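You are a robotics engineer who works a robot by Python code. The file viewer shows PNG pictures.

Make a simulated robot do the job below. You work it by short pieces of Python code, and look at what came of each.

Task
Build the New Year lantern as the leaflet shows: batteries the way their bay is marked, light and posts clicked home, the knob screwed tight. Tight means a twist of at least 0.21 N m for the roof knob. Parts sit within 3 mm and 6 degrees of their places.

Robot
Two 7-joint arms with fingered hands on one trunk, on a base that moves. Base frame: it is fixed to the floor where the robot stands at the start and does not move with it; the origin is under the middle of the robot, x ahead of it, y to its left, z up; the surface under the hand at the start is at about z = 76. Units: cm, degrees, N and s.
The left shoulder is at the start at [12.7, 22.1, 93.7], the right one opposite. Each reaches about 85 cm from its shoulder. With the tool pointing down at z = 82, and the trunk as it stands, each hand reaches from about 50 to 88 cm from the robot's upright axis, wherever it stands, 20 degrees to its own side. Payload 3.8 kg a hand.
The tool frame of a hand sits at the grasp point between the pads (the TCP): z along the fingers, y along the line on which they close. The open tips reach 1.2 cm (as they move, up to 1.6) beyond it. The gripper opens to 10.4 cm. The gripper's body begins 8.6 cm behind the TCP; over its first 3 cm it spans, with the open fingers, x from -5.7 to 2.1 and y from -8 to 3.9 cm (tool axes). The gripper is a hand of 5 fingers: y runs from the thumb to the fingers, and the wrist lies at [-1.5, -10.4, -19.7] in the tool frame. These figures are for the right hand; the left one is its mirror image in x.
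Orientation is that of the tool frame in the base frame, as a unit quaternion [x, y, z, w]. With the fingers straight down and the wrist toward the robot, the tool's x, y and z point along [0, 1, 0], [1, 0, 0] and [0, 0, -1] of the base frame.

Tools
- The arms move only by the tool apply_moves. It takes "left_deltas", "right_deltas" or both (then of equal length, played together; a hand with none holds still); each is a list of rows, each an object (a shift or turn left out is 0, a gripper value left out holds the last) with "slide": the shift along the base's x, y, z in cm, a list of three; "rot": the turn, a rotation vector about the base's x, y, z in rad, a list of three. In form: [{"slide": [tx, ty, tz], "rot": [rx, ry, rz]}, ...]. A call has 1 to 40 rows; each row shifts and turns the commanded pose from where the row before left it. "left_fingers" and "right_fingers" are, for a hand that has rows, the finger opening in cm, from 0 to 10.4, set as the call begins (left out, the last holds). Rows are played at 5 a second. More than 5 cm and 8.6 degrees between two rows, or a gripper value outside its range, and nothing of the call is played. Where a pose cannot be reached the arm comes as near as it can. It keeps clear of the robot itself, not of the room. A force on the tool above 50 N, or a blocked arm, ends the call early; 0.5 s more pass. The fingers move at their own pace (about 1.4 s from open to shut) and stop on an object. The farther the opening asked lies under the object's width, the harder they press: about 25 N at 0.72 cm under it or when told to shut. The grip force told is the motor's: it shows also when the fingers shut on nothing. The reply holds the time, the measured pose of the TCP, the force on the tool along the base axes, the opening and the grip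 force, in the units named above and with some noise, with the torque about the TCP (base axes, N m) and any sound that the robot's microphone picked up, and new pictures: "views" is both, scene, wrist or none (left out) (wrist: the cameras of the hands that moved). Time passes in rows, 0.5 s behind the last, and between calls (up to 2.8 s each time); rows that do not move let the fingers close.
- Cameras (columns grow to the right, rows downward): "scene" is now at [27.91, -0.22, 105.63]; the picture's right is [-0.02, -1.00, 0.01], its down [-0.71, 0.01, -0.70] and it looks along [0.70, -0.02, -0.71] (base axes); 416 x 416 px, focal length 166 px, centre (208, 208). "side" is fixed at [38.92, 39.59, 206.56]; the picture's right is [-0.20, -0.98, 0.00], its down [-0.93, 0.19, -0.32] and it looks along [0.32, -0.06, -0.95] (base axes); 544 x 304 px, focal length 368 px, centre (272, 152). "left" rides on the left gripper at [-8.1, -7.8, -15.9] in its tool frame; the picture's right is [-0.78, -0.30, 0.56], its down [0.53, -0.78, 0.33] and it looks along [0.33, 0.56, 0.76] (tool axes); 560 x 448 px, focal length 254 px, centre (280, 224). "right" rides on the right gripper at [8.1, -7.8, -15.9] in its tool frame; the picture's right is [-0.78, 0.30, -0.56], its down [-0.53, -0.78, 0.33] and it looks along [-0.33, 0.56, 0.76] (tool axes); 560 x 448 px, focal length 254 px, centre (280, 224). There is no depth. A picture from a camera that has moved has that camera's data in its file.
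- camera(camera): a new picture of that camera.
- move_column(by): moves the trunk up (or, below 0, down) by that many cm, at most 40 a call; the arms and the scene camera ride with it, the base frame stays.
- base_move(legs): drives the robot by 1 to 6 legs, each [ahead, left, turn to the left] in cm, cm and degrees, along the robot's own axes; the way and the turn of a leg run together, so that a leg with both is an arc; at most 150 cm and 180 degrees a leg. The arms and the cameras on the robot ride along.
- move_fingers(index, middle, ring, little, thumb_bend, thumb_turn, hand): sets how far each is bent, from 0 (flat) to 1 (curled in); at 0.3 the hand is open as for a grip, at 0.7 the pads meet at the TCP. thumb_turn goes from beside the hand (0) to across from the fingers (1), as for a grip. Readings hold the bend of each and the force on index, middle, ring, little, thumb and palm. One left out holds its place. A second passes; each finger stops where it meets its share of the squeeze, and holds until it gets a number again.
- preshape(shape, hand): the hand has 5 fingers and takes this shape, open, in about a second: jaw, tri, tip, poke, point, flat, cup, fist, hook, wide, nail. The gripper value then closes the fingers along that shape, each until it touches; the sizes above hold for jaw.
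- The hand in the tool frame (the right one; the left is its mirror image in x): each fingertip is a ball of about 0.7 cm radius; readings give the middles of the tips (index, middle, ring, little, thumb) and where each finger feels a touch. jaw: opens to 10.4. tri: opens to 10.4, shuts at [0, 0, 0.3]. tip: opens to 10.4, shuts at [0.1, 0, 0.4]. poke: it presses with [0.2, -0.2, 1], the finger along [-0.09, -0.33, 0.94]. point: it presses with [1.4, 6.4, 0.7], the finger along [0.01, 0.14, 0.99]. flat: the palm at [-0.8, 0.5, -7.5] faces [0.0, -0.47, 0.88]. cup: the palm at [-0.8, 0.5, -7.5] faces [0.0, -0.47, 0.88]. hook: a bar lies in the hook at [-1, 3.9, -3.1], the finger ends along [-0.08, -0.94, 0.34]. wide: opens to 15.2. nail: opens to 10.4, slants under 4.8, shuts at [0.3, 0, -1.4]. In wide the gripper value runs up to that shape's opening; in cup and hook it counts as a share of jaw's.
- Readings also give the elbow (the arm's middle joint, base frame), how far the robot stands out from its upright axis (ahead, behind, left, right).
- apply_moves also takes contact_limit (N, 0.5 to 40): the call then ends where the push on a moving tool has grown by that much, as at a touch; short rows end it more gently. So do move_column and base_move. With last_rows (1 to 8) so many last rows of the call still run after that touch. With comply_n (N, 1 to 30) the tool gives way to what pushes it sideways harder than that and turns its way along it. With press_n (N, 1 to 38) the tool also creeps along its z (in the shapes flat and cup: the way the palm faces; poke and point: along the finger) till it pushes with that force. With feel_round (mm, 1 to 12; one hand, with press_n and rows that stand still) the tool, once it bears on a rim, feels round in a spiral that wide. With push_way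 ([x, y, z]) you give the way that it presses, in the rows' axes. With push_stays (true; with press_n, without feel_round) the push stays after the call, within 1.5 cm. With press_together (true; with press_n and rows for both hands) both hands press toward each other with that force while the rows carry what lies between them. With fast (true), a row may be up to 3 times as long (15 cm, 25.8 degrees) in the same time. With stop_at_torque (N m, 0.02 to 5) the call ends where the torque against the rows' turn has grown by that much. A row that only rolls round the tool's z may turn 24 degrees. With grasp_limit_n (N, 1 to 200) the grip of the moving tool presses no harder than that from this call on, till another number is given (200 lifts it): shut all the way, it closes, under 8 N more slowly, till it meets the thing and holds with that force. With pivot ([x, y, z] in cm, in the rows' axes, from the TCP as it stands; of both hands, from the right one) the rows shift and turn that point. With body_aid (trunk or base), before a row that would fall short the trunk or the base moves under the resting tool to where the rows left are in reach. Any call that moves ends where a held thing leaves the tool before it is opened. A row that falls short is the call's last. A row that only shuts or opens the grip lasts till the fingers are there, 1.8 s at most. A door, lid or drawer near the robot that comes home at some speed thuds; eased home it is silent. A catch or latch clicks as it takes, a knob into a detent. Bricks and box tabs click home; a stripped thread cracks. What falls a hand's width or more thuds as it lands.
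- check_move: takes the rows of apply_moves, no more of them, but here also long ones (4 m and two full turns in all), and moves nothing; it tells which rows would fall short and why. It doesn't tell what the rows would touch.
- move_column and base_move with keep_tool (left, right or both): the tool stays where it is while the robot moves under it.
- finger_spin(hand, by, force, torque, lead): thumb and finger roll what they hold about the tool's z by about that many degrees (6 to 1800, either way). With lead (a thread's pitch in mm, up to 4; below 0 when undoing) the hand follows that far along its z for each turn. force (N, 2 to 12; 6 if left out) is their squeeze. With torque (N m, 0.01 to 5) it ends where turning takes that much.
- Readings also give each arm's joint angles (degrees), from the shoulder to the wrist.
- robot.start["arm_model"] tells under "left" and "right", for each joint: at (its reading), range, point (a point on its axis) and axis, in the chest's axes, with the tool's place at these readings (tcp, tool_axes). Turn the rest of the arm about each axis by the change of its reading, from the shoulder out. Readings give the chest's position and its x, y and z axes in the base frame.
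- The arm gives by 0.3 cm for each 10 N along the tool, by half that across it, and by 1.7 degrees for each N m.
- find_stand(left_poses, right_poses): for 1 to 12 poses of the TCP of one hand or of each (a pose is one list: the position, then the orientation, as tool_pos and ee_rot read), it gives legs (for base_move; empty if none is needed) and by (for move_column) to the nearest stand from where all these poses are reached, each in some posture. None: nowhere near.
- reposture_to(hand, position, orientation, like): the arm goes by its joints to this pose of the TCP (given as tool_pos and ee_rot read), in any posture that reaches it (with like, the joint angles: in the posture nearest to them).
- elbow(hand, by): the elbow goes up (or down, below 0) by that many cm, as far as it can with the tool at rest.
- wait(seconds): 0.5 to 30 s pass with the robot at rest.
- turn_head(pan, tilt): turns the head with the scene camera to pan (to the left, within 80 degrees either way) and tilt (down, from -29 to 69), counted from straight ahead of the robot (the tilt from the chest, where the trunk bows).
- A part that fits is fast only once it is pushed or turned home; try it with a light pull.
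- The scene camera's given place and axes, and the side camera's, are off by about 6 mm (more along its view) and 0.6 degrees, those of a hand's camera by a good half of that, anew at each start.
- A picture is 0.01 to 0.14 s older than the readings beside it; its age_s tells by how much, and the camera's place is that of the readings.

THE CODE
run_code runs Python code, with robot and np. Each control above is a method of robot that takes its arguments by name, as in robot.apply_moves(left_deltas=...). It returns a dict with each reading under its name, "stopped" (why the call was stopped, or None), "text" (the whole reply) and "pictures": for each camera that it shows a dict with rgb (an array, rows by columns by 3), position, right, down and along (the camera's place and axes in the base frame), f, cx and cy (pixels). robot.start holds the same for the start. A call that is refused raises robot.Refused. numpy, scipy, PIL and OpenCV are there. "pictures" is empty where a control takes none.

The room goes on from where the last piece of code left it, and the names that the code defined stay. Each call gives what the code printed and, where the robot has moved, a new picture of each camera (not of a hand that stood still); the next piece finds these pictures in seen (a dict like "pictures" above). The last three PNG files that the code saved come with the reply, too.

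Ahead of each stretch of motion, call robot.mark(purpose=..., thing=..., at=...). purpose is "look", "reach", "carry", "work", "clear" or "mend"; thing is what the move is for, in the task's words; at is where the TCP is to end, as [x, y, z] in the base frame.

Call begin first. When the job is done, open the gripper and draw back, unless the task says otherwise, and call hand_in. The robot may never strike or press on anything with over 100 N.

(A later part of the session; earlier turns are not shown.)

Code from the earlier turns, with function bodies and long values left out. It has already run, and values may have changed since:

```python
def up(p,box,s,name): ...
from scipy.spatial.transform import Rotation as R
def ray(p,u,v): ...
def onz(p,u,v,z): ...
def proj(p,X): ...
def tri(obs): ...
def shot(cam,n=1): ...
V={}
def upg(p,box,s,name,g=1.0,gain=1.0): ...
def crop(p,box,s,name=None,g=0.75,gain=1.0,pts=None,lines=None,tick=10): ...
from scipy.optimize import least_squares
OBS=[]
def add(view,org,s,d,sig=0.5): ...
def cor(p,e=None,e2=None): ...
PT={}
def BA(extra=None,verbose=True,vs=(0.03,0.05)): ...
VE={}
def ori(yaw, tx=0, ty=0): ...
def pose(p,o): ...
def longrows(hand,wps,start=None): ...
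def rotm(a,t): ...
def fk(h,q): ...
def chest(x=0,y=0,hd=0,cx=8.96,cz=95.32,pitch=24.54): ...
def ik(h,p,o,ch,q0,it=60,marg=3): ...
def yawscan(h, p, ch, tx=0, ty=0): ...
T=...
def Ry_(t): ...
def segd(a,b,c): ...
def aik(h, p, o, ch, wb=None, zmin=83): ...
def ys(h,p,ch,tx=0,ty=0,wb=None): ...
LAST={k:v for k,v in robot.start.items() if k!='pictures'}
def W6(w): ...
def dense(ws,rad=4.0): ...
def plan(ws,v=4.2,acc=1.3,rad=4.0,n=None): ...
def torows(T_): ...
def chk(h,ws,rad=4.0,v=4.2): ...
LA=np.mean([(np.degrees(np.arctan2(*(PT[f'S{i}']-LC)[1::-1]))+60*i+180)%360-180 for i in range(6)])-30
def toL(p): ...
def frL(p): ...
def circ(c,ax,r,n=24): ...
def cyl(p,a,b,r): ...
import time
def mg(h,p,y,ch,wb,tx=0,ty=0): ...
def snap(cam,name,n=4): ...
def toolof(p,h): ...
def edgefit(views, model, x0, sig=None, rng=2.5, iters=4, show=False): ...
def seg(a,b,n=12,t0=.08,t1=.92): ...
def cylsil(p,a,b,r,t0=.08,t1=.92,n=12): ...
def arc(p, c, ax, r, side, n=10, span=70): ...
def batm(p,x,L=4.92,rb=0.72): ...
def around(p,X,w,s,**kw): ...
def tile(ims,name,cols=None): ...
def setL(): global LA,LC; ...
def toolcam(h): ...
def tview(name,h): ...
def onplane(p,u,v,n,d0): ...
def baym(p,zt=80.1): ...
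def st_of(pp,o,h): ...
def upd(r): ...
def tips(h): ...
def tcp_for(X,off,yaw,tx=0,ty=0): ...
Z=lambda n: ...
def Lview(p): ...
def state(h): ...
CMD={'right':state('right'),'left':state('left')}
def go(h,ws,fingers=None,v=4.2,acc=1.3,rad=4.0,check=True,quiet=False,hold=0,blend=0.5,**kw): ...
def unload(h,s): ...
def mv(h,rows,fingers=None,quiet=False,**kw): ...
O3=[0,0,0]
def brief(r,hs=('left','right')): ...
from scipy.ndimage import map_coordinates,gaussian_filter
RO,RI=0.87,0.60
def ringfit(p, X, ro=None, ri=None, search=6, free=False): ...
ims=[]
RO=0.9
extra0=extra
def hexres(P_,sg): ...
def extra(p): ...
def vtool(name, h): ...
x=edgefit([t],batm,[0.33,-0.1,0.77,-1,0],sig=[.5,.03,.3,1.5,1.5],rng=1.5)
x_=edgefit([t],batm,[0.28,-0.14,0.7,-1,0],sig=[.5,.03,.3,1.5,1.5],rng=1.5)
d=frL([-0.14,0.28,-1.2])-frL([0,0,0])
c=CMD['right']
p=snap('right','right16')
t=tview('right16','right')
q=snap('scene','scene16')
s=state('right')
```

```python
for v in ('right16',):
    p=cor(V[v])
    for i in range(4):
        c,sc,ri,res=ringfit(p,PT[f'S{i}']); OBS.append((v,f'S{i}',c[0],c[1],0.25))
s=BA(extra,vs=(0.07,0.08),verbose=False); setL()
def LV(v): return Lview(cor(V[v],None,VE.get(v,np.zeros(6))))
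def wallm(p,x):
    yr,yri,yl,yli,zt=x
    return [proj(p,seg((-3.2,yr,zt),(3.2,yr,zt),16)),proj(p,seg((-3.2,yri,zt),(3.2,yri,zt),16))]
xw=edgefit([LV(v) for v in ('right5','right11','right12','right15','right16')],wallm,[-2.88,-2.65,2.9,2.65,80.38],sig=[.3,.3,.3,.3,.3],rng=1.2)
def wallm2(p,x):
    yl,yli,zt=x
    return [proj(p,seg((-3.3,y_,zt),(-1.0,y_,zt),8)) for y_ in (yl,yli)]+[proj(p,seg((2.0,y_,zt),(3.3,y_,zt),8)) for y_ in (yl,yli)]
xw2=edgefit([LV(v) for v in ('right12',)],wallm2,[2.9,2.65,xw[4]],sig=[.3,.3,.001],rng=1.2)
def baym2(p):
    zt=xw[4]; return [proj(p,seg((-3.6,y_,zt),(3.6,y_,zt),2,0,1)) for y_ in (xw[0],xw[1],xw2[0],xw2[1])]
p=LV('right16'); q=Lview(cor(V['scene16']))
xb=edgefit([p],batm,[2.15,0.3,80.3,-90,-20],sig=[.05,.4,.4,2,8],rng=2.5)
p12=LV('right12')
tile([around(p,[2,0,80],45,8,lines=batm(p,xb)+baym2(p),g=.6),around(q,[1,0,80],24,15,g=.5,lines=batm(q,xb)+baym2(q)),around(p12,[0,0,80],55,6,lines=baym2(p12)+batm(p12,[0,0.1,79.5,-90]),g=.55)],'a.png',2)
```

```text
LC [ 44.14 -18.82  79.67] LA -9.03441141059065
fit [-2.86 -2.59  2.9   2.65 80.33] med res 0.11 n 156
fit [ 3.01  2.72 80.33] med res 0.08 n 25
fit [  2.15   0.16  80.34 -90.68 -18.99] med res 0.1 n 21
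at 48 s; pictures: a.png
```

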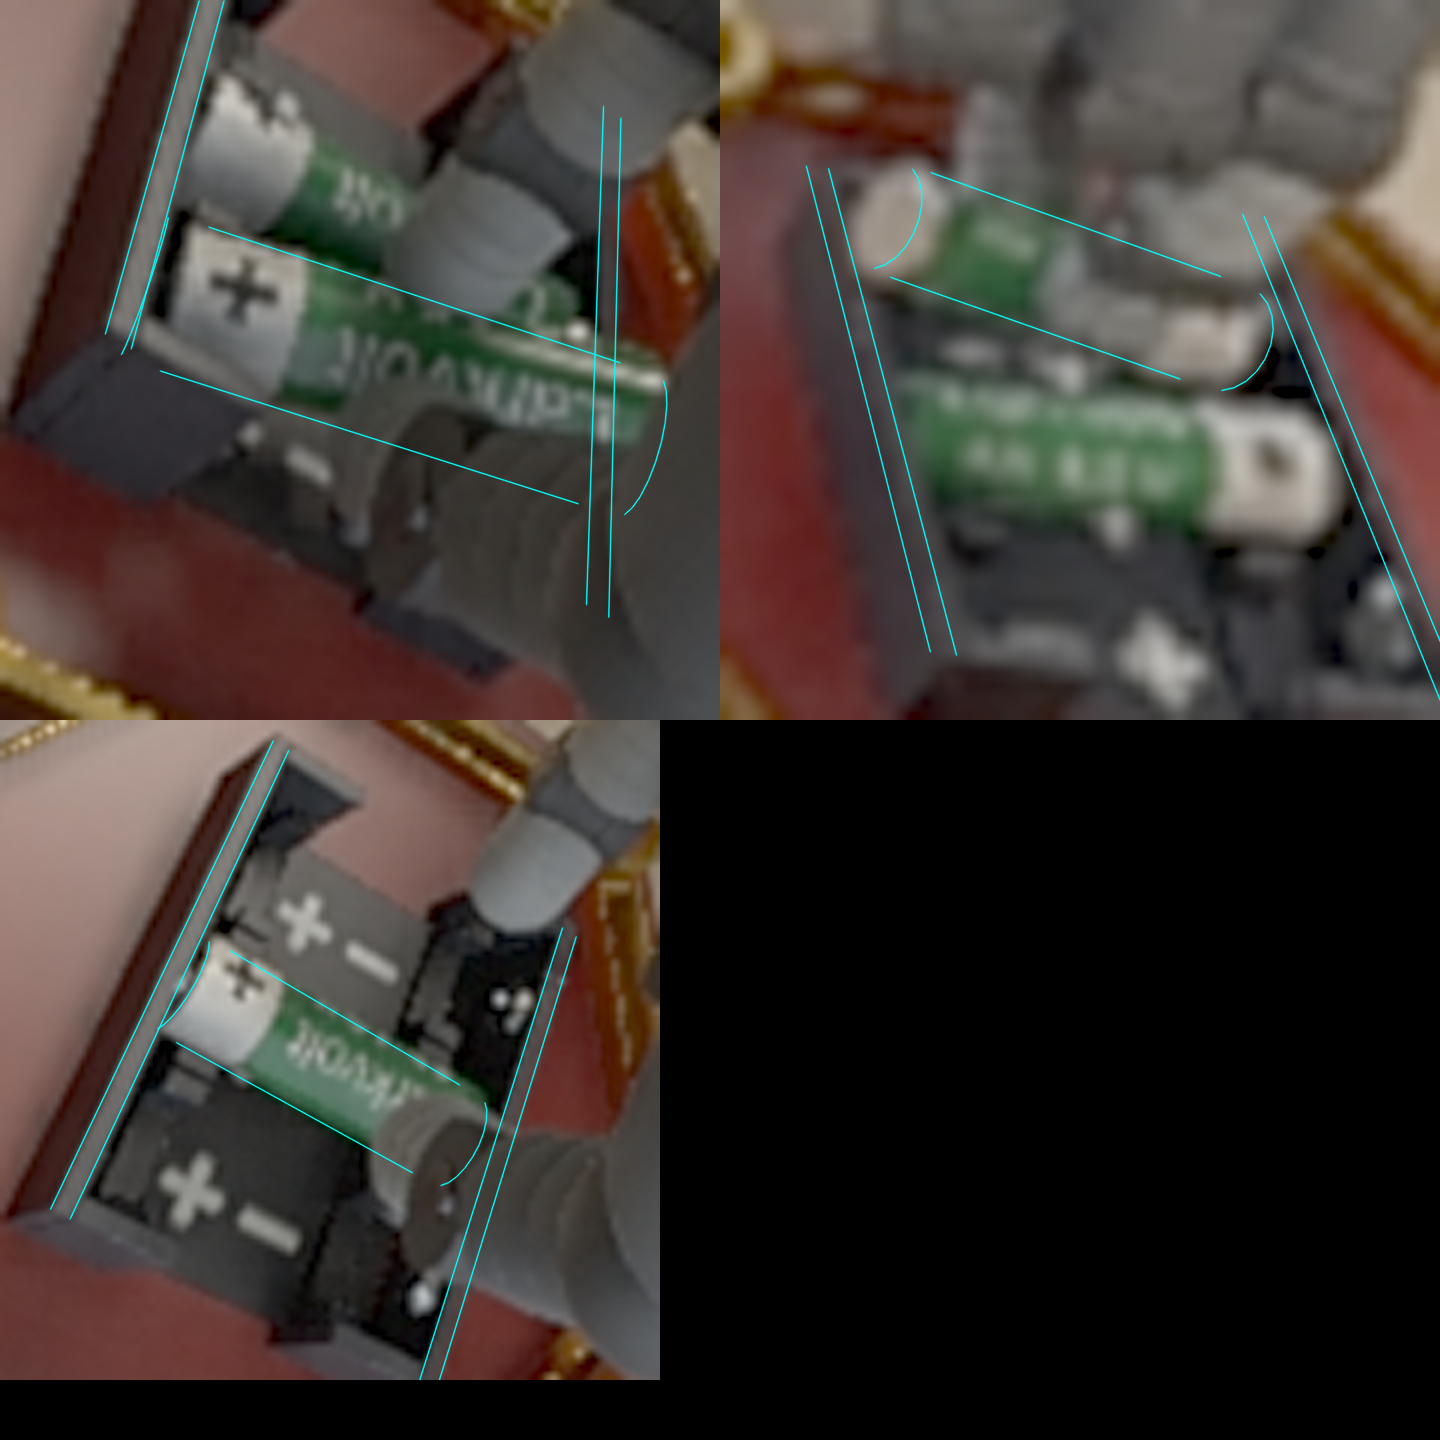

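```python
robot.mark(purpose='mend',thing='battery',at=[46.4,-19.0,80.2])
d=frL([0.08,-0.12,0])-frL([0,0,0])
r=mv('right',[d+[0,0,0.35],d*[0.3,1,1],O3])
r=mv('right',Z(12),press_n=9,push_way=[0,0,-1])
p=snap('right','right17'); q=Lview(snap('scene','scene17')); p=Lview(p)
s=state('right'); print(toL(s[:3]+ori(*s[3:]).apply(x[:3])))
xs=[2.18,0.1,79.55,-90]
tile([around(p,[2,0,80],45,8,lines=batm(p,xs)+baym2(p),g=.6),around(q,[1,0,80],24,15,g=.5,lines=batm(q,xs))],'a.png',2)
```

```text
right [  46.45  -19.06   81.05 -189.17  -19.77    0.01] F [1.1, 0.3, 2.3] mean None T [0.04, 0.0, 0.03] w 1.08 g 9.7 ff [9.0, 0.0, 0.0, 0.0, 8.1, 0.0] 
   q [143.1, 34.7, -128.9, 83.1, -22.5, 113.9, 48.3] elb [35.51, -36.7, 104.22] touch [[0.03, 0.57, 0.52], None, None, None, [-0.02, -0.74, 0.52]]
t 48.7 stopped None 
right [  46.45  -19.02   80.19 -189.22  -19.72    0.13] F [2.5, 2.9, 7.4] mean [2.37, 3.01, 4.96] T [-0.06, 0.05, 0.03] w 1.07 g 10.0 ff [10.5, 0.1, 0.0, 0.0, 9.7, 0.1] 
   q [142.1, 34.7, -128.9, 83.1, -23.2, 113.1, 47.8] elb [36.12, -36.69, 104.12] touch [[0.12, 0.76, 0.55], None, None, None, [0.08, -0.58, 0.53]]
t 51.5 stopped None {'heard': 'snap'}
[ 2.16 -0.21 79.49]
at 52 s; pictures: scene, right, side, a.png
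```

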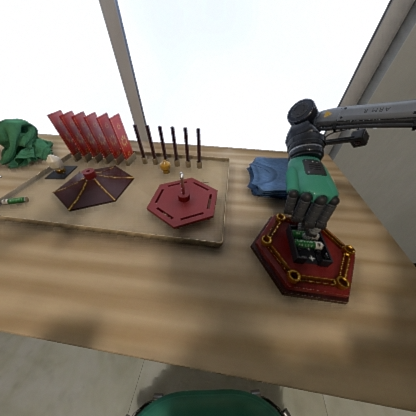

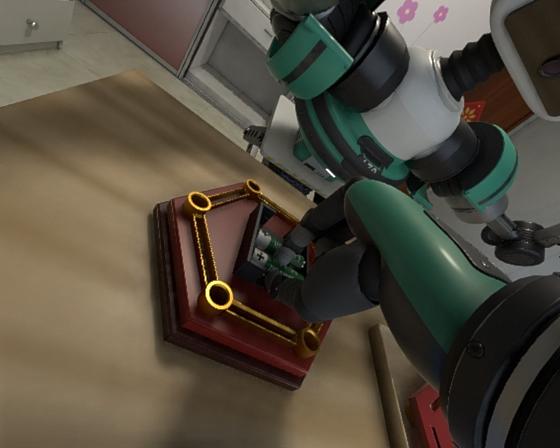

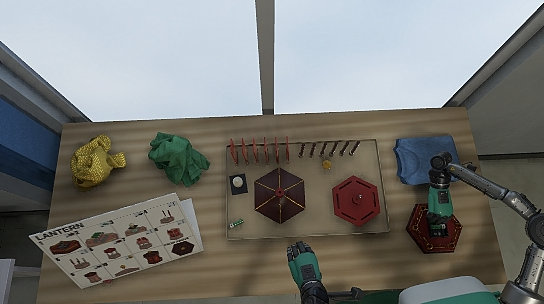

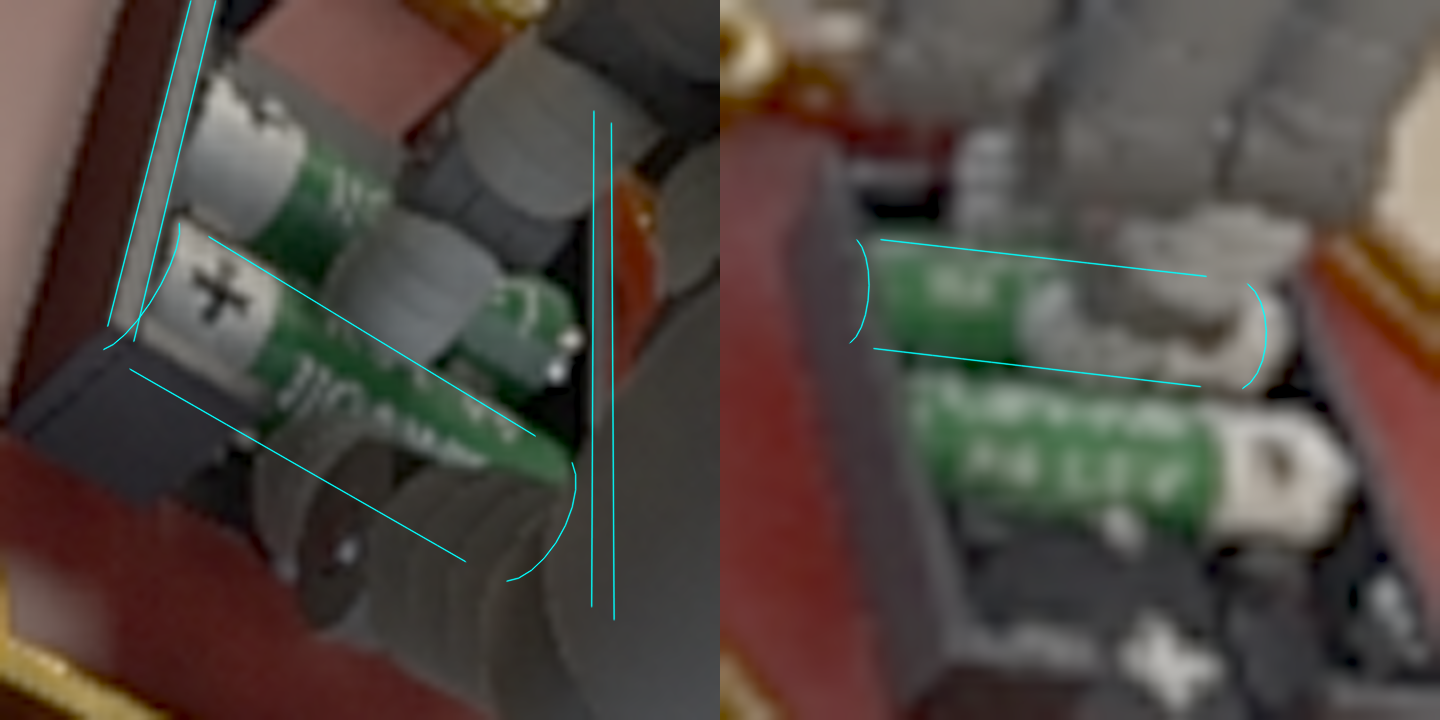

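```python
robot.mark(purpose='clear',thing='battery',at=[46.9,-19.0,84])
r=mv('right',[[0.05,0.05,0.25],[0.05,0,0.25],[0.15,0,1.2],[0.2,0,2.0],O3,O3],fingers=1.9)
p=snap('right','right18'); q=Lview(snap('scene','scene18')); p=Lview(p)
xs=[2.18,0.1,79.55,-90]; xm=[0,0.1,79.55,-90]
tile([around(p,[1,0,80],50,7,lines=batm(p,xs)+batm(p,xm),g=.6),around(q,[1,0,80],25,14,g=.5,lines=batm(q,xs)+batm(q,xm))],'a.png',2)
def rel(w,stand,dz=0):
    # a pose in the room as the robot would have it at that stand, put in today's frame
    w=W6(w).copy(); Rz=R.from_euler('z',-stand[2],degrees=True); w[:3]=Rz.apply(w[:3]-[stand[0],stand[1],0])-[0,0,dz]; w[3]-=stand[2]; return w
ST=(9,16,-45)
for yaw in (35,-325):
    w=rel((35,-42,86,yaw,-20,0),ST,11); print(w); w[2]=max(w[2],84)
    chk('right',[np.r_[w[:2],88,(w[3]-189)/2,0,0],w])
```

```text
right [  46.97  -19.18   83.69 -189.22  -19.83    0.19] F [-0.2, -0.1, -0.5] mean [0.0, -0.21, 0.27] T [-0.03, 0.0, 0.04] w 2.09 g 0.1 ff [0.0, 0.1, 0.1, 0.0, 0.1, 0.0] 
   q [150.1, 29.7, -137.9, 81.0, -16.2, 115.1, 43.3] elb [35.28, -34.96, 107.74] touch None
t 53.2 stopped None 
[ 59.4  -22.63  75.    80.   -20.     0.  ]
37 rows: right hand would fall short: row 1, 2, 3, 4, 5, 6, 7, 8, 9, 10, 12, 32, 33 (row 1: joint 3, 6 at its end (1 is at the shoulder); short by 0.4 cm and 3.0 degrees; another posture of the arm reaches the last pose; with body_aid the robot looks for a place from which the rows are in reach) [  47.64  -19.37   83.92 -181.95  -18.76    0.18]
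[  59.4   -22.63   75.   -280.    -20.      0.  ]
14 rows: every row is in reach
at 53 s; pictures: scene, right, side, a.png
```

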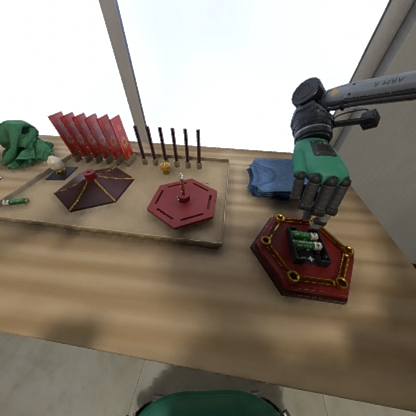

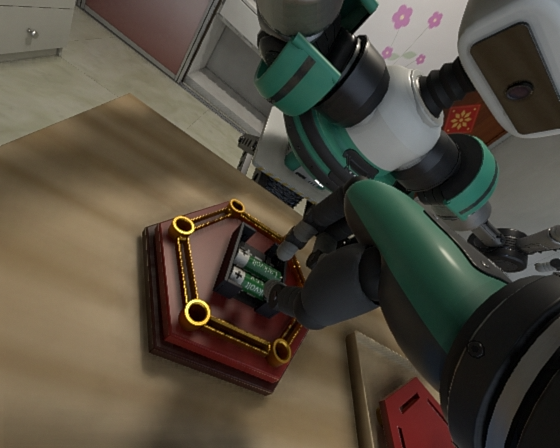

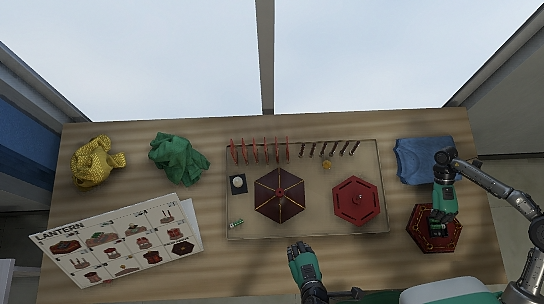

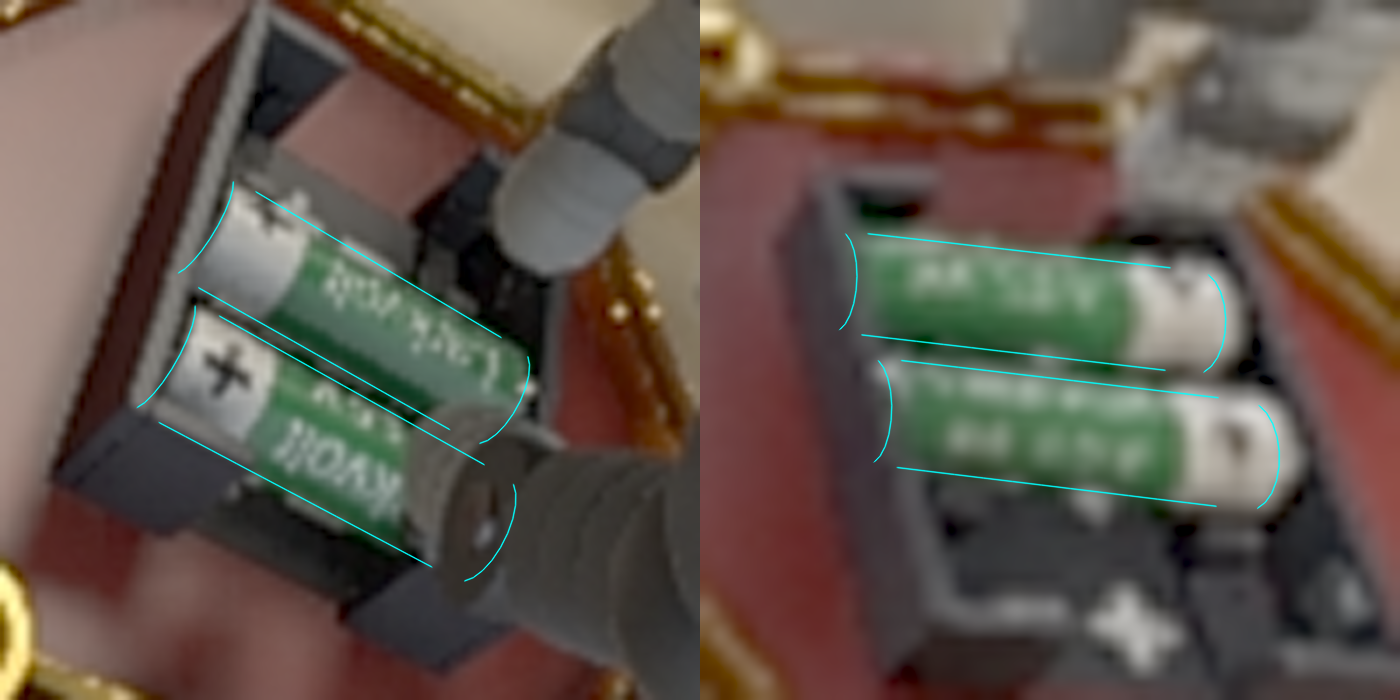

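```python
robot.mark(purpose='reach',thing='battery',at=[59.3,48.6,77.8])
r=upd(robot.move_column(by=12)); print(r['text'])
CMD={h:state(h) for h in CMD}
```

```text
time: 55.2
left_tool_pos: [40.19, 29.29, 108.29]
left_ee_rot: [0.707, 0.707, -0.001, 0.001]
left_contact_force: [0.0, -0.4, 0.3]
left_torque: [0.02, 0.0, -0.01]
left_grip_width: 10.37
left_grip_force: 0.0
left_shape: jaw
left_bend: [0.3, 0.3, 0.3, 0.3, 0.3, 0.97]
left_finger forces: [0.0, 0.0, 0.0, 0.0, 0.0, 0.0]
left_fingertips: [[-0.61, 5.76, 0.32], [1.1, 5.95, 0.41], [2.77, 5.91, 0.0], [4.27, 5.75, -1.87], [0.0, -5.95, 0.23]]
left_joint angles: [65.6, 80.2, -8.9, 131.3, 87.8, -101.6, 43.4]
left_elbow: [13.03, 51.0, 107.46]
right_tool_pos: [44.59, -18.89, 101.87]
right_ee_rot: [-0.645, 0.756, 0.089, -0.066]
right_contact_force: [1.9, -0.3, 0.8]
right_torque: [0.05, 0.01, -0.01]
right_grip_width: 2.11
right_grip_force: 0.0
right_shape: tip
right_bend: [0.62, 0.93, 0.95, 0.96, 0.62, 1.0]
right_finger forces: [0.0, 0.1, 0.1, 0.0, 0.1, 0.0]
right_fingertips: [[-0.01, 1.65, 0.39], [-0.85, -0.4, -4.7], [-2.59, -0.82, -5.62], [-3.62, -0.85, -6.29], [-0.02, -1.64, 0.25]]
right_joint angles: [146.3, 22.1, -146.6, 74.9, -11.5, 115.4, 35.4]
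right_elbow: [28.98, -31.71, 125.74]
trunk travel left (down, up): [-17.1, 28.6]
robot x, y, heading: [0.25, -0.2, -0.2]
stands out: [64.9, 32.8, 58.1, 39.3]
chest position: [3.48, 0.06, 109.34]
chest axes: [[0.9763, 0.0, -0.2163], [0.0001, 1.0, 0.0001], [0.2163, -0.0001, 0.9763]]
head pan, tilt: [-1.3, 20.7]
the right hand was carried 2.3 cm aside
at 55 s; pictures: scene, right, left, side
```

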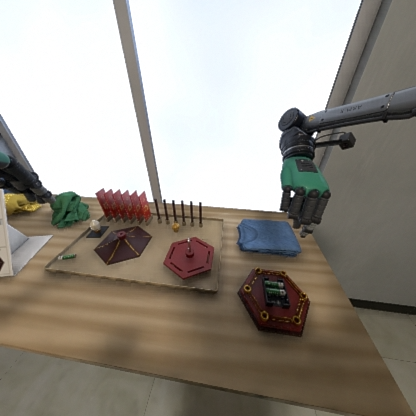

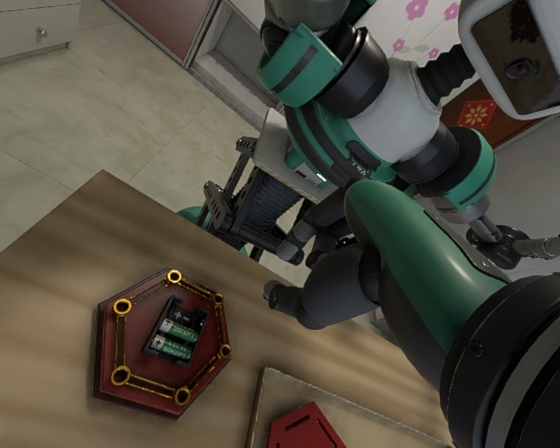

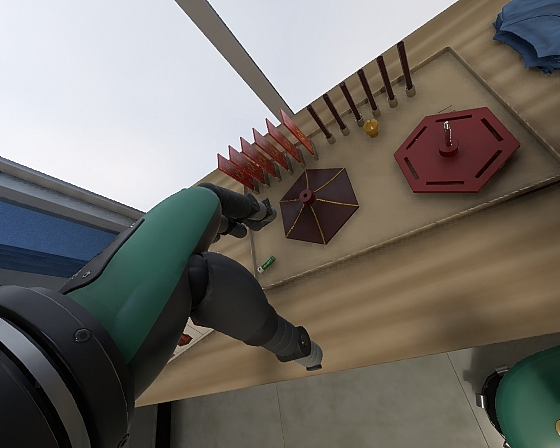

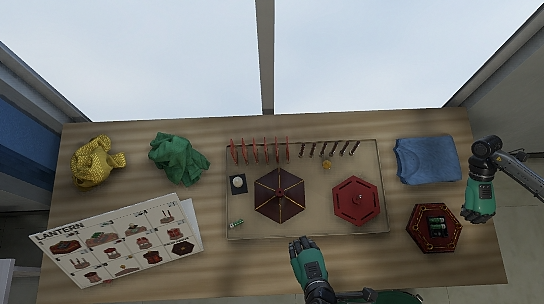

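```python
for c in ('right','left','scene'): snap(c,c+'19')
KW=dict(cx=3.48,cz=109.34,pitch=12.49)
need=[('b1',(59.3,48.6,77.7),[-167],0),('bay',(41.5,-18.4,80.2),[-9],-20),('light',(73.2,45.3,80),[-90,0],0),('lanL',(44.1,-18.9,84),[-99,-9],0),('P1',(79.4,20.8,91),[-30],0),('P6',(76.4,2.1,91),[-30],0),
('N1',(83.3,45.1,93),[78,-102],0),('N6',(80.6,26.3,93),[78,-102],0),('pa',(44.1,-18.9,107),[-189,-9],0),('pb',(44.1,-18.9,107),[-129,51],0),('pc',(44.1,-18.9,107),[-69,111],0),('pa2',(44.1,-18.9,92),[-189,-9],0),('far',(49,-25,100),[-69,-9],0)]
out=[]
for y in range(4,33,4):
  for gap in (17,20,23):
    x=28.3+y*0.133-gap
    for hd in (-60,-50,-40,-30,-20):
      ch=chest(x,y,hd,**KW)
      m=[max(mg('left',p,yy,ch,-1,tx) for yy in ys_) for n,p,ys_,tx in need]
      out.append((min(m),round(x,1),y,hd,gap,np.round(m).astype(int)))
out.sort(key=lambda b:-b[0]); print([n[0] for n in need])
for o in out[:14]: print(o)
for stand in [(10,16,-45),(11,20,-40)]:
    print(stand)
    for n,p in T.items(): print(f'{n:6s}',ys('left',p,chest(*stand,**KW)))
```

```text
['b1', 'bay', 'light', 'lanL', 'P1', 'P6', 'N1', 'N6', 'pa', 'pb', 'pc', 'pa2', 'far']
(np.float64(19.10211672173595), 9.0, 28, -60, 23, array([33, 19, 22, 44, 32, 42, 40, 34, 21, 43, 39, 26, 47]))
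(np.float64(17.945335006080334), 6.4, 8, -40, 23, array([26, 18, 42, 26, 46, 42, 45, 25, 20, 39, 27, 26, 38]))
(np.float64(17.843057299896998), 9.6, 32, -60, 23, array([34, 18, 25, 54, 33, 44, 35, 37, 23, 43, 39, 27, 45]))
(np.float64(17.730267089221407), 8.0, 20, -50, 23, array([32, 18, 30, 37, 37, 41, 39, 30, 21, 42, 38, 28, 48]))
(np.float64(17.64038827844698), 7.4, 16, -50, 23, array([30, 18, 36, 29, 38, 38, 44, 27, 19, 41, 33, 27, 44]))
(np.float64(17.633974076456756), 8.5, 24, -60, 23, array([33, 18, 26, 35, 32, 38, 45, 31, 18, 42, 36, 27, 46]))
(np.float64(17.093981699874924), 11.5, 24, -60, 20, array([34, 17, 22, 33, 25, 31, 42, 33, 19, 44, 35, 27, 45]))
(np.float64(17.044750634171905), 5.8, 4, -30, 23, array([23, 17, 44, 27, 55, 49, 28, 21, 19, 37, 29, 26, 40]))
(np.float64(17.040032220711115), 12.0, 28, -60, 20, array([34, 17, 22, 42, 25, 35, 36, 36, 21, 45, 37, 26, 47]))
(np.float64(17.012978148347333), 6.9, 12, -40, 23, array([28, 17, 41, 31, 44, 43, 40, 23, 20, 40, 34, 31, 46]))
(np.float64(16.910035162664464), 10.4, 16, -50, 20, array([32, 17, 30, 27, 31, 31, 41, 30, 18, 43, 31, 28, 41]))
(np.float64(16.37487144714096), 8.0, 20, -60, 23, array([30, 16, 32, 27, 34, 34, 51, 29, 17, 43, 32, 27, 43]))
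(np.float64(16.35687536602164), 8.5, 24, -50, 23, array([32, 16, 27, 45, 36, 45, 34, 32, 22, 42, 39, 29, 45]))
(np.float64(16.071121964830407), 14.0, 20, -60, 17, array([35, 16, 22, 25, 20, 22, 44, 27, 19, 41, 29, 30, 38]))
(10, 16, -45)
b1     ##################|#|#+++########
b2     .+#############+++|+|++##+.+#####
b3     +++###############|#|#####+++####
light  ##################|#|############
P1     ######+###########|#|###########+
P6     ###+..+###########|#|########+..+
N1     ####+.......+#####|#|#########+..
N1up   ####+.......+#####|#|#########+..
N6     #####+++##########|#|##########++
roof   #################+|+|+++#########
lan    +#################|#|###+.+######
lanP   ++################|#|####+++#####
lanN   ....+#############|#|###+.....+##
(11, 20, -40)
b1     ##################|+|+..++#######
b2     .+#############+++|+|####+.+#####
b3     ++++##############|#|#####++++###
light  ##################|#|############
P1     ####+++###########|#|#########+++
P6     +.......+#########|#|#####+......
N1     #####......#######|#|##########..
N1up   ####+......#######|#|#########+..
N6     ####++++##########|#|#########+++
roof   +++##############+|+|++###+++####
lan    .....#############|#|##+.......##
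lanP   ....+#############|#|##+......+##
lanN   ......############|#|#+.........#
at 55 s; pictures: none, as the robot has not moved
```

```python
import re
ST=(7,11,-40)
def dry(wl,wr=None,show=True):
    # long rows; both hands; returns the text
    def rows_(h,ws): return torows(np.array([CMD[h]]+[W6(w) for w in ws]))
    a={}
    if wl is not None: a['left_deltas']=rows_('left',wl)
    if wr is not None: a['right_deltas']=rows_('right',wr)
    n=max(len(v) for v in a.values())
    for k in a: a[k]=a[k]+Z(n-len(a[k]))
    t=robot.check_move(**a)['text']; t=' | '.join(l for l in t.split('\n') if 'fingertips' not in l)
    if show: print(t[:330])
    return t
def sub(ws,w0,step=80):
    out=[];a=W6(w0)
    for w in ws:
        w=W6(w); n=int(np.ceil(max(abs(w[3]-a[3]),1)/step))
        out+=list(np.linspace(a,w,n+1)[1:]); a=w
    return out
RV=(35,-42,87,-325,-20,0)
wr=sub([rel(RV,ST)],CMD['right'],50); print(CMD['right'],wr[-1])
dry(None,wr)
def test(name,ws):
    print(name,end=': '); w=sub([CMD['left'],CMD['left']]+[rel(w,ST) for w in ws],CMD['left']); dry(w,wr)
Lx,Ly=44.1,-18.9
B1=[(59.3,48.6,92,-167),(59.3,48.6,77.7,-167),(59.3,48.6,92,-167),(41.5,-18.4,88,-9),(41.5,-18.4,80.2,-9,-20),(41.5,-18.4,90,-9)]
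test('b1',B1)
test('b1 other',[(59.3,48.6,92,13),(59.3,48.6,77.7,13),(59.3,48.6,92,13),(42,-18.4,88,-189),(42,-18.4,80.2,-189,30)])
for y0 in (0,-45,-90): test(f'light{y0}',[(73.2,45.3,92,y0),(73.2,45.3,80,y0),(70,42,95,y0),(Lx,Ly,92,y0-9),(Lx,Ly,84,y0-9)])
for y0 in (-10,-40): test(f'post{y0}',[(79.4,20.8,96,y0),(79.4,20.8,87,y0),(79.4,20.8,96,y0),(47,-25,103,-50),(47,-25,90,-50),(37,-21.6,103,-50),(37,-21.6,90,-50),(76.4,2.1,96,y0),(76.4,2.1,87,y0)])
for y0,ys_ in ((78,(-9,-69,-129,51)),(-102,(-9,-69,-129,-189))):
  for y1 in ys_: test(f'panel {y0}->{y1}',[(83.3,45.1,97,y0),(83.3,45.1,89,y0),(83.3,45.1,97,y0),(70,20,107,(y0*2+y1)/3),(Lx+3,Ly,108,y1),(Lx+3,Ly,92,y1),(Lx+3,Ly,100,y1),(80.6,26.3,97,y0),(80.6,26.3,89,y0)])
```

```text
[  44.62  -18.93  101.88 -188.91  -12.72   -0.98] [  55.52  -22.6    87.   -285.    -20.      0.  ]
every row is in reach
b1: left hand would fall short: row 8, 9, 10 (row 8: joint 4 at its end (1 is at the shoulder); short by 34.7 cm and 79.0 degrees; another posture of the arm reaches the last pose; with body_aid the robot looks for a place from which the rows are in reach)
b1 other: left hand would fall short: row 3, 4, 5, 6, 7 (row 3: joint 2 at its end (1 is at the shoulder); short by 9.6 cm and 12.0 degrees; another posture of the arm reaches the last pose; with body_aid the robot looks for a place from which the rows are in reach)
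light0: left hand would fall short: row 6, 7 (row 6: joint 4 at its end (1 is at the shoulder); short by 43.9 cm and 6.0 degrees; another posture of the arm reaches the last pose; with body_aid the robot looks for a place from which the rows are in reach)
light-45: left hand would fall short: row 6 (row 6: joint 4 at its end (1 is at the shoulder); short by 32.0 cm and 4.0 degrees; another posture of the arm reaches the last pose; with body_aid the robot looks for a place from which the rows are in reach)
light-90: every row is in reach
post-10: every row is in reach
post-40: every row is in reach
panel 78->-9: left hand would fall short: row 8, 9, 10, 11 (row 8: joint 2, 6 at its end (1 is at the shoulder); short by 7.5 cm and 10.0 degrees; another posture of the arm reaches the last pose; with body_aid the robot looks for a place from which the rows are in reach)
panel 78->-69: every row is in reach
panel 78->-129: every row is in reach
panel 78->51: left hand would fall short: row 8, 9, 10, 11 (row 8: joint 2, 6 at its end (1 is at the shoulder); short by 20.4 cm and 8.0 degrees; another posture of the arm reaches the last pose; with body_aid the robot looks for a place from which the rows are in reach)
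panel -102->-9: left hand would fall short: row 3, 4, 5, 6, 7, 8, 9 (row 3: the arm is stretched; short by 6.3 cm and 8.0 degrees; another posture of the arm reaches the last pose; with body_aid the robot looks for a place from which the rows are in reach)
panel -102->-69: left hand would fall short: row 3, 4, 5, 6 (row 3: the arm is stretched; short by 6.3 cm and 8.0 degrees; another posture of the arm reaches the last pose; with body_aid the robot looks for a place from which the rows are in reach)
panel -102->-129: left hand would fall short: row 3, 4, 5, 6 (row 3: the arm is stretched; short by 6.3 cm and 8.0 degrees; another posture of the arm reaches the last pose; with body_aid the robot looks for a place from which the rows are in reach)
panel -102->-189: left hand would fall short: row 3, 4, 5, 6, 7, 8, 9, 10 (row 3: the arm is stretched; short by 6.3 cm and 8.0 degrees; another posture of the arm reaches the last pose; with body_aid the robot looks for a place from which the rows are in reach)
at 55 s; pictures: scene, side
```

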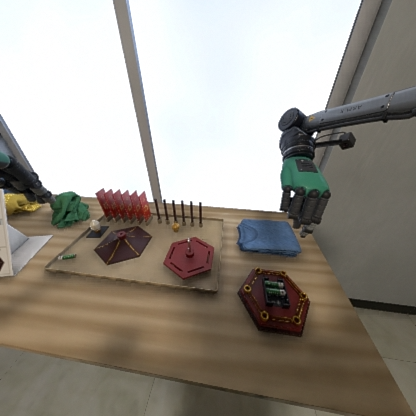

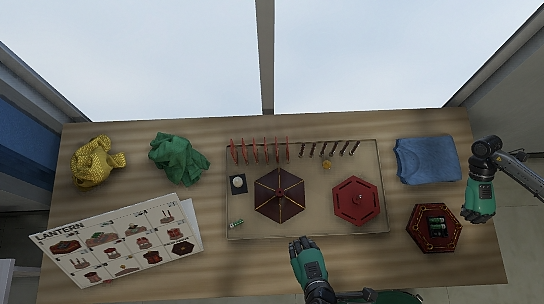

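```python
def pathmargin(h,ws,ch,rad=8,step=4.5,detail=False):
    pts,s=dense(ws,rad); ss=np.linspace(0,s[-1],int(s[-1]/step)+2); T_=np.stack([np.interp(ss,s,pts[:,j]) for j in range(6)],1)
    best=None;qp=None;tr=[]
    for w in T_:
        m,q,E=aik(h,w[:3],ori(*w[3:]),ch)
        if q is None: return -99
        if best is None: best=m
        else:
            c=np.full(len(m),-99.)
            for k in (-2,-1,0,1,2):
                ok=np.abs(q-np.roll(qp,k,0)).max(1)<45; c=np.maximum(c,np.where(ok,np.roll(best,k),-99))
            best=np.minimum(c,m)
        qp=q; tr.append(round(m.max()))
    if detail: print(tr)
    return best.max()
def bestmid(a,b,ch,h='left',n=3):
    a=W6(a);b=W6(b);out=[]
    sh=ch[0]+ch[1]@[3.96,22.1,0]
    for off in (0,6,12,18):
        for fy in (.25,.5,.75):
            m=(a+b)/2; u=m[:2]-sh[:2]; m[:2]+=off*u/np.linalg.norm(u); m[3]=a[3]+fy*(b[3]-a[3]); m[2]=max(a[2],b[2])
            out.append((round(pathmargin(h,[a,m,b],ch,rad=30),1),off,fy,m))
    out.sort(key=lambda o:-(min(o[0],18)-o[1]*.15-abs(o[2]-.5)*2)); return out[:n]
for ST in [(7,11,-40),(8,20,-50),(4,8,-35)]:
    ch=chest(*ST,**KW); print(ST)
    for nm,a,b in [('b1',(59.3,48.6,92,-167),(41.5,-18.4,88,-9)),('b1o',(59.3,48.6,92,13),(42,-18.4,88,-189)),('light',(73.2,45.3,95,-60),(Lx,Ly,90,-69)),('p-9',(83.3,45.1,100,78),(Lx+6,Ly-1,107,-9)),('p-9n',(83.3,45.1,100,78),(Lx-6,Ly+1,107,-9)),('p-189',(83.3,45.1,100,78),(Lx-6,Ly+1,107,-189)),('p-69',(83.3,45.1,100,78),(Lx-2,Ly+6,107,-69)),('p-129',(80.6,26.3,100,78),(Lx+4,Ly+5,107,-129))]:
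        print('  ',nm,bestmid(a,b,ch,n=1))
```

```text
(7, 11, -40)
   b1 [(np.float64(5.5), 18, 0.5, array([ 67.42,   9.24,  92.  , -88.  ,   0.  ,   0.  ]))]
   b1o [(np.float64(15.9), 12, 0.75, array([  62.01,   11.23,   92.  , -138.5 ,    0.  ,    0.  ]))]
   light [(np.float64(18.8), 18, 0.5, array([ 75.82,   7.8 ,  95.  , -64.5 ,   0.  ,   0.  ]))]
   p-9 [(np.float64(6.0), 18, 0.75, array([ 84.09,   7.97, 107.  ,  12.75,   0.  ,   0.  ]))]
   p-9n [(np.float64(4.0), 18, 0.75, array([ 78.02,   8.69, 107.  ,  12.75,   0.  ,   0.  ]))]
   p-189 [(np.float64(16.8), 0, 0.5, array([ 60.7,  13.6, 107. , -55.5,   0. ,   0. ]))]
   p-69 [(np.float64(18.5), 18, 0.75, array([ 80.36,  12.6 , 107.  , -32.25,   0.  ,   0.  ]))]
   p-129 [(np.float64(19.0), 0, 0.75, array([ 64.35,   6.2 , 107.  , -77.25,   0.  ,   0.  ]))]
(8, 20, -50)
   b1 [(np.float64(11.4), 18, 0.5, array([ 65.49,   5.29,  92.  , -88.  ,   0.  ,   0.  ]))]
   b1o [(np.float64(2.2), 6, 0.75, array([  55.7 ,   11.86,   92.  , -138.5 ,    0.  ,    0.  ]))]
   light [(np.float64(18.8), 12, 0.5, array([ 69.25,   7.58,  95.  , -64.5 ,   0.  ,   0.  ]))]
   p-9 [(np.float64(-1.5), 18, 0.75, array([ 83.23,   5.47, 107.  ,  12.75,   0.  ,   0.  ]))]
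   p-9n [(np.float64(-4.4), 18, 0.75, array([ 76.91,   5.78, 107.  ,  12.75,   0.  ,   0.  ]))]
   p-189 [(np.float64(15.9), 0, 0.75, array([  60.7 ,   13.6 ,  107.  , -122.25,    0.  ,    0.  ]))]
   p-69 [(np.float64(20.7), 12, 0.75, array([ 73.93,  11.86, 107.  , -32.25,   0.  ,   0.  ]))]
   p-129 [(np.float64(16.5), 0, 0.75, array([ 64.35,   6.2 , 107.  , -77.25,   0.  ,   0.  ]))]
(4, 8, -35)
   b1 [(np.float64(1.6), 6, 0.25, array([  56.23,   13.67,   92.  , -127.5 ,    0.  ,    0.  ]))]
   b1o [(np.float64(18.7), 0, 0.75, array([  50.65,   15.1 ,   92.  , -138.5 ,    0.  ,    0.  ]))]
   light [(np.float64(20.2), 12, 0.5, array([ 70.31,  10.38,  95.  , -64.5 ,   0.  ,   0.  ]))]
   p-9 [(np.float64(18.1), 18, 0.75, array([ 84.31,   8.88, 107.  ,  12.75,   0.  ,   0.  ]))]
   p-9n [(np.float64(13.9), 18, 0.75, array([ 78.29,   9.76, 107.  ,  12.75,   0.  ,   0.  ]))]
   p-189 [(np.float64(13.7), 0, 0.5, array([ 60.7,  13.6, 107. , -55.5,   0. ,   0. ]))]
   p-69 [(np.float64(18.6), 6, 0.75, array([ 68.64,  15.24, 107.  , -32.25,   0.  ,   0.  ]))]
   p-129 [(np.float64(7.3), 0, 0.75, array([ 64.35,   6.2 , 107.  , -77.25,   0.  ,   0.  ]))]
at 55 s; pictures: none, as the robot has not moved
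```

```python
def rnd_path(a,b,ch,h='left',N=40,seed=0,lean=True,zr=(0,0)):
    rs=np.random.RandomState(seed); a=W6(a);b=W6(b); best=(-999,None)
    def sc(x):
        m=(a+b)/2+x; m[2]=max(a[2],b[2])+np.clip(x[2],*zr)
        mm=pathmargin(h,[a,m,b],ch,rad=30); return min(mm,16)-0.1*np.linalg.norm(x[:2])-0.01*abs(x[3])-0.05*abs(x[4])-0.05*abs(x[5]),mm,m
    x=np.zeros(6); best=sc(x)+(x,)
    for i in range(N):
        y=best[3]+rs.randn(6)*np.array([8,8,3,25,8*lean,8*lean])*(1 if i<N*.6 else .4); s=sc(y)
        if s[0]>best[0]: best=s+(y,)
    return round(best[1],1),best[2]
t0=time.time()
for ST in [(4,8,-35),(5,10,-42),(6,14,-48),(4,4,-35)]:
    ch=chest(*ST,**KW); print(ST,[round(max(mg('left',p,yy,ch,-1,tx) for yy in ys_)) for n,p,ys_,tx in need])
    for nm,a,b in [('b1',(59.3,48.6,90,-167),(41.5,-18.4,86,-9,-15)),('b1ccw',(59.3,48.6,90,193),(41.5,-18.4,86,-9,-15)),('p-9n',(83.3,45.1,100,78),(Lx-6,Ly+1,107,-9))]:
        print('  ',nm,rnd_path(a,b,ch,N=30))
print(time.time()-t0)
```

```text
(4, 8, -35) [24, 19, 43, 32, 56, 52, 28, 23, 22, 37, 34, 31, 46]
   b1 (np.float64(3.0), array([ 67.02,  13.82,  90.  , -94.36,   6.85,   0.71]))
   b1ccw (np.float64(-4.2), array([ 66.06,   5.35,  90.  ,  72.14, -11.35,   2.41]))
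   p-9n (np.float64(13.9), array([ 86.28,  16.91, 107.  ,  21.58,   7.67,  -1.49]))
(5, 10, -42) [25, 18, 42, 29, 47, 45, 46, 25, 20, 39, 30, 29, 42]
   b1 (np.float64(3.9), array([ 69.96,  17.19,  90.  , -14.95,  10.44,   3.15]))
   b1ccw (np.float64(-6.0), array([57.95, 19.35, 90.  , 84.81, -8.46, 13.03]))
   p-9n (np.float64(13.1), array([ 80.37,  20.38, 107.  ,   2.1 ,   7.7 , -17.69]))
(6, 14, -48) [28, 17, 41, 28, 42, 41, 47, 25, 20, 41, 32, 28, 43]
   b1 (np.float64(7.7), array([77.98, 21.49, 90.  , -5.81, 15.47, -0.73]))
   b1ccw (np.float64(14.6), array([ 93.18,  20.66,  90.  ,  11.19, -16.81,   6.34]))
   p-9n (np.float64(16.3), array([ 82.79,   6.05, 107.  , -13.73,  -4.27, -21.77]))
(4, 4, -35) [21, 17, 44, 25, 55, 49, 20, 26, 19, 38, 27, 23, 38]
   b1 (np.float64(-3.0), array([ 72.17,  20.13,  90.  , -43.64,   0.36,   1.02]))
   b1ccw (np.float64(-9.5), array([50.4, 15.1, 90. , 92. , -7.5,  0. ]))
   p-9n (np.float64(4.2), array([ 71.51,  10.67, 107.  ,  30.49,   8.79,  -9.71]))
25.35121464729309
at 55 s; pictures: none, as the robot has not moved
```

```python
def pmap(h,ws,ch,rad=30,step=6):
    pts,s=dense(ws,rad); ss=np.linspace(0,s[-1],int(s[-1]/step)+2); T_=np.stack([np.interp(ss,s,pts[:,j]) for j in range(6)],1)
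    for w in T_:
        m,q,E=aik(h,w[:3],ori(*w[3:]),ch)
        if q is None: print(w,'out'); continue
        i=m.argmax(); print(np.round(w[:4]),''.join('.' if x<0 else '+' if x<8 else '#' for x in m),np.round(q[i]),np.round(E[i]))
ST=(5,10,-42); ch=chest(*ST,**KW)
pmap('left',[(59.3,48.6,78,-167),(59.3,48.6,90,-167),(70,12,90,-80),(41.5,-18.4,86,-9,-15),(41.5,-18.4,80,-9,-20)],ch,rad=[3,30,3])
m,q,E=aik('left',CMD['left'][:3],ori(0),chest(**KW),zmin=0); print(np.argmin(np.linalg.norm(E-LAST['left_elbow'],axis=1)))
print(); pmap('left',[(59.3,48.6,78,13),(59.3,48.6,90,13),(62,12,90,-120),(42,-18.4,86,-189,15),(42,-18.4,80,-189,30)],ch,rad=[3,30,3])
```

```text
[  59.   49.   78. -167.] ....++############+++...............................+++++++++.......+... [ 112.   40.  113.   72. -136.  -90.  135.] [ 54.  23. 111.]
[  59.   49.   84. -167.] ....++##########+++...................................+++++++.......+... [ 123.   38.  107.   75. -143.  -92.  134.] [ 54.  23. 115.]
[  60.   48.   89. -165.] .....++#######+++.......................................++++++......+... [ 129.   35.  100.   76. -145.  -98.  135.] [ 53.  22. 118.]
[  61.   43.   90. -155.] ...++######++++........................................+++######++...... [ 136.   33.  104.   78. -146. -100.  151.] [ 52.  22. 121.]
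[  62.   39.   90. -144.] ....+++###+++.......................................+++#######+++....... [  41.  119.  -60.   80.  145.  -99. -141.] [ 40.  44. 120.]
[  63.   35.   90. -134.] ++......++++.....................................+++#########++........+ [  51.  115.  -60.   83.  143.  -95. -124.] [ 40.  45. 117.]
[  65.   30.   90. -123.] ###+++........................................+++###########++.......+++ [  65.  111.  -65.   86.  139.  -91. -107.] [ 40.  46. 114.]
[  66.   26.   90. -113.] ########+++++...............................++#############++.......++++ [ 85. 108. -76.  91. 132. -86. -89.] [ 40.  47. 111.]
[  66.   21.   90. -102.] +##########++.............................++###############++.....+++.++ [ 99. 106. -86.  97. 127. -79. -73.] [ 41.  47. 109.]
[ 66.  17.  90. -92.] +###########++..........................++#################++....+++..++ [116. 106. -99. 104. 118. -72. -56.] [ 41.  46. 107.]
[ 65.  13.  89. -81.] ++############++......................++####################+....++....+ [ -9.  61.  42. 112.  93. -82. -34.] [41. 43. 96.]
[ 63.   8.  89. -71.] +++#####++++........................+++#######################..++...... [  7.  48.  31. 121.  73. -89. -19.] [41. 38. 90.]
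[ 61.   4.  89. -61.] ..++++++...............................++#######################.+...... [ 12.  40.  23. 129.  57. -91.  -4.] [40. 34. 87.]
[ 58.  -1.  88. -50.] ..............................+..........+++++++++++++++++++++++++...... [ 14.  35.  12. 137.  40. -92.  12.] [40. 32. 85.]
[ 54.  -5.  88. -40.] ..........................................++++++++++++++++++++++++...... [ 19.  30.  -5. 142.  18. -98.  27.] [39. 28. 84.]
[ 50.  -9.  87. -30.] ...........................................++++++++++++++++++++++....... [  30.   32.  -29.  141.    4. -105.   49.] [42. 25. 85.]
[ 46. -14.  87. -20.] ...................................................++++############++++. [ 103.   40. -100.  134.   38. -104.  113.] [ 54.  18. 108.]
[ 42. -18.  86. -11.] .........................................................+++###########+ [ 134.    8. -125.  122.   69.  -90.  144.] [ 45.   5. 122.]
[ 42. -18.  80.  -9.] ..........................................................+++########++. [ 124.   -1. -129.  115.   63.  -94.  152.] [ 44.   1. 118.]
48

[59. 49. 78. 13.] ##########################++............+########++.......+++++++#.+#### [ 142.   38.  104.  119.  -56.  -54. -124.] [ 51.  25. 121.]
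[59. 49. 84. 13.] ..++#####################+++++........++#########+...................... [ 147.   30.   96.  122.  -67.  -54. -116.] [ 49.  23. 125.]
[59. 48. 90. 10.] ...+#################+++..........++++##########++...................... [ 145.   22.   89.  123.  -75.  -61. -107.] [ 49.  19. 126.]
[60. 45. 90. -0.] ..++###############++..............+++##########++...................... [ 145.   20.   90.  124.  -78.  -66. -114.] [ 48.  18. 126.]
[ 60.  42.  90. -11.] ..++#############++.................+++#########++...................... [ 150.   18.   91.  124.  -83.  -67. -121.] [ 47.  18. 128.]
[ 60.  39.  90. -22.] ..++############++...................++#########++...................... [ 149.   17.   93.  124.  -86.  -71. -126.] [ 47.  17. 128.]
[ 60.  36.  90. -32.] ..++###########++....................++#########++...................... [ 148.   15.   96.  124.  -89.  -74. -131.] [ 46.  16. 128.]
[ 60.  33.  90. -43.] ..+###########++......................++########++++++++++.............. [ 148.   13.   99.  123.  -92.  -77. -136.] [ 46.  15. 128.]
[ 61.  30.  90. -54.] ..+##########++.......................++#############++++++++........... [ 147.   10.  102.  122.  -95.  -80. -140.] [ 46.  14. 128.]
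[ 61.  27.  90. -65.] .++##########++........................++##################++........... [ 142.    7.  104.  120.  -95.  -86. -144.] [ 46.  11. 126.]
[ 61.  24.  90. -75.] .++#########++.........................++###################+........... [-37.  50.  73. 118.  99. -87. -40.] [32. 48. 97.]
[ 61.  21.  90. -86.] +++#########++..........................++##################+....+...... [-38.  56.  69. 116. 104. -85. -46.] [35. 47. 99.]
[ 61.  18.  90. -97.] ++##########++...........................++#################+........... [ 133.  115. -109.  115.  111.  -81.  -53.] [ 38.  47. 103.]
[  60.   15.   90. -107.] ++##########++............................++################+.....+..... [-35.  70.  59. 113. 112. -84. -57.] [ 41.  46. 102.]
[  59.   11.   89. -118.] ++########++++............................++################++.........+ [110.  98. -95. 112. 121. -77. -65.] [ 44.  44. 108.]
[  58.    7.   89. -129.] ..+++###+++................................++################+.......... [ 10.  88.   6. 111. 120. -80. -68.] [ 47.  41. 107.]
[  56.    3.   89. -139.] .....++++...................................++################+......... [105.  81. -91. 110. 121. -79. -71.] [ 50.  38. 109.]
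[  53.   -1.   88. -150.] .............................................++###############++........ [111.  71. -99. 109. 122. -79. -74.] [ 52.  33. 110.]
[  50.   -6.   88. -160.] .............................................++################++....... [ 113.   60. -102.  107.  121.  -78.  -76.] [ 54.  28. 111.]
[  47.  -10.   87. -171.] ..............................................++##############++........ [ 113.   48. -103.  103.  121.  -78.  -79.] [ 54.  22. 112.]
[  44.  -15.   86. -181.] ...............................................++###############++...... [ 113.   36. -104.   98.  122.  -78.  -84.] [ 54.  16. 113.]
[  42.  -18.   84. -189.] ...............................................++#################++.... [ 114.   26. -107.   95.  117.  -75.  -85.] [ 52.  11. 113.]
[  42.  -18.   80. -189.] ..............................................+++#################+++... [ 105.   25. -103.  100.   98.  -76.  -75.] [ 52.  10. 109.]
at 55 s; pictures: none, as the robot has not moved
```

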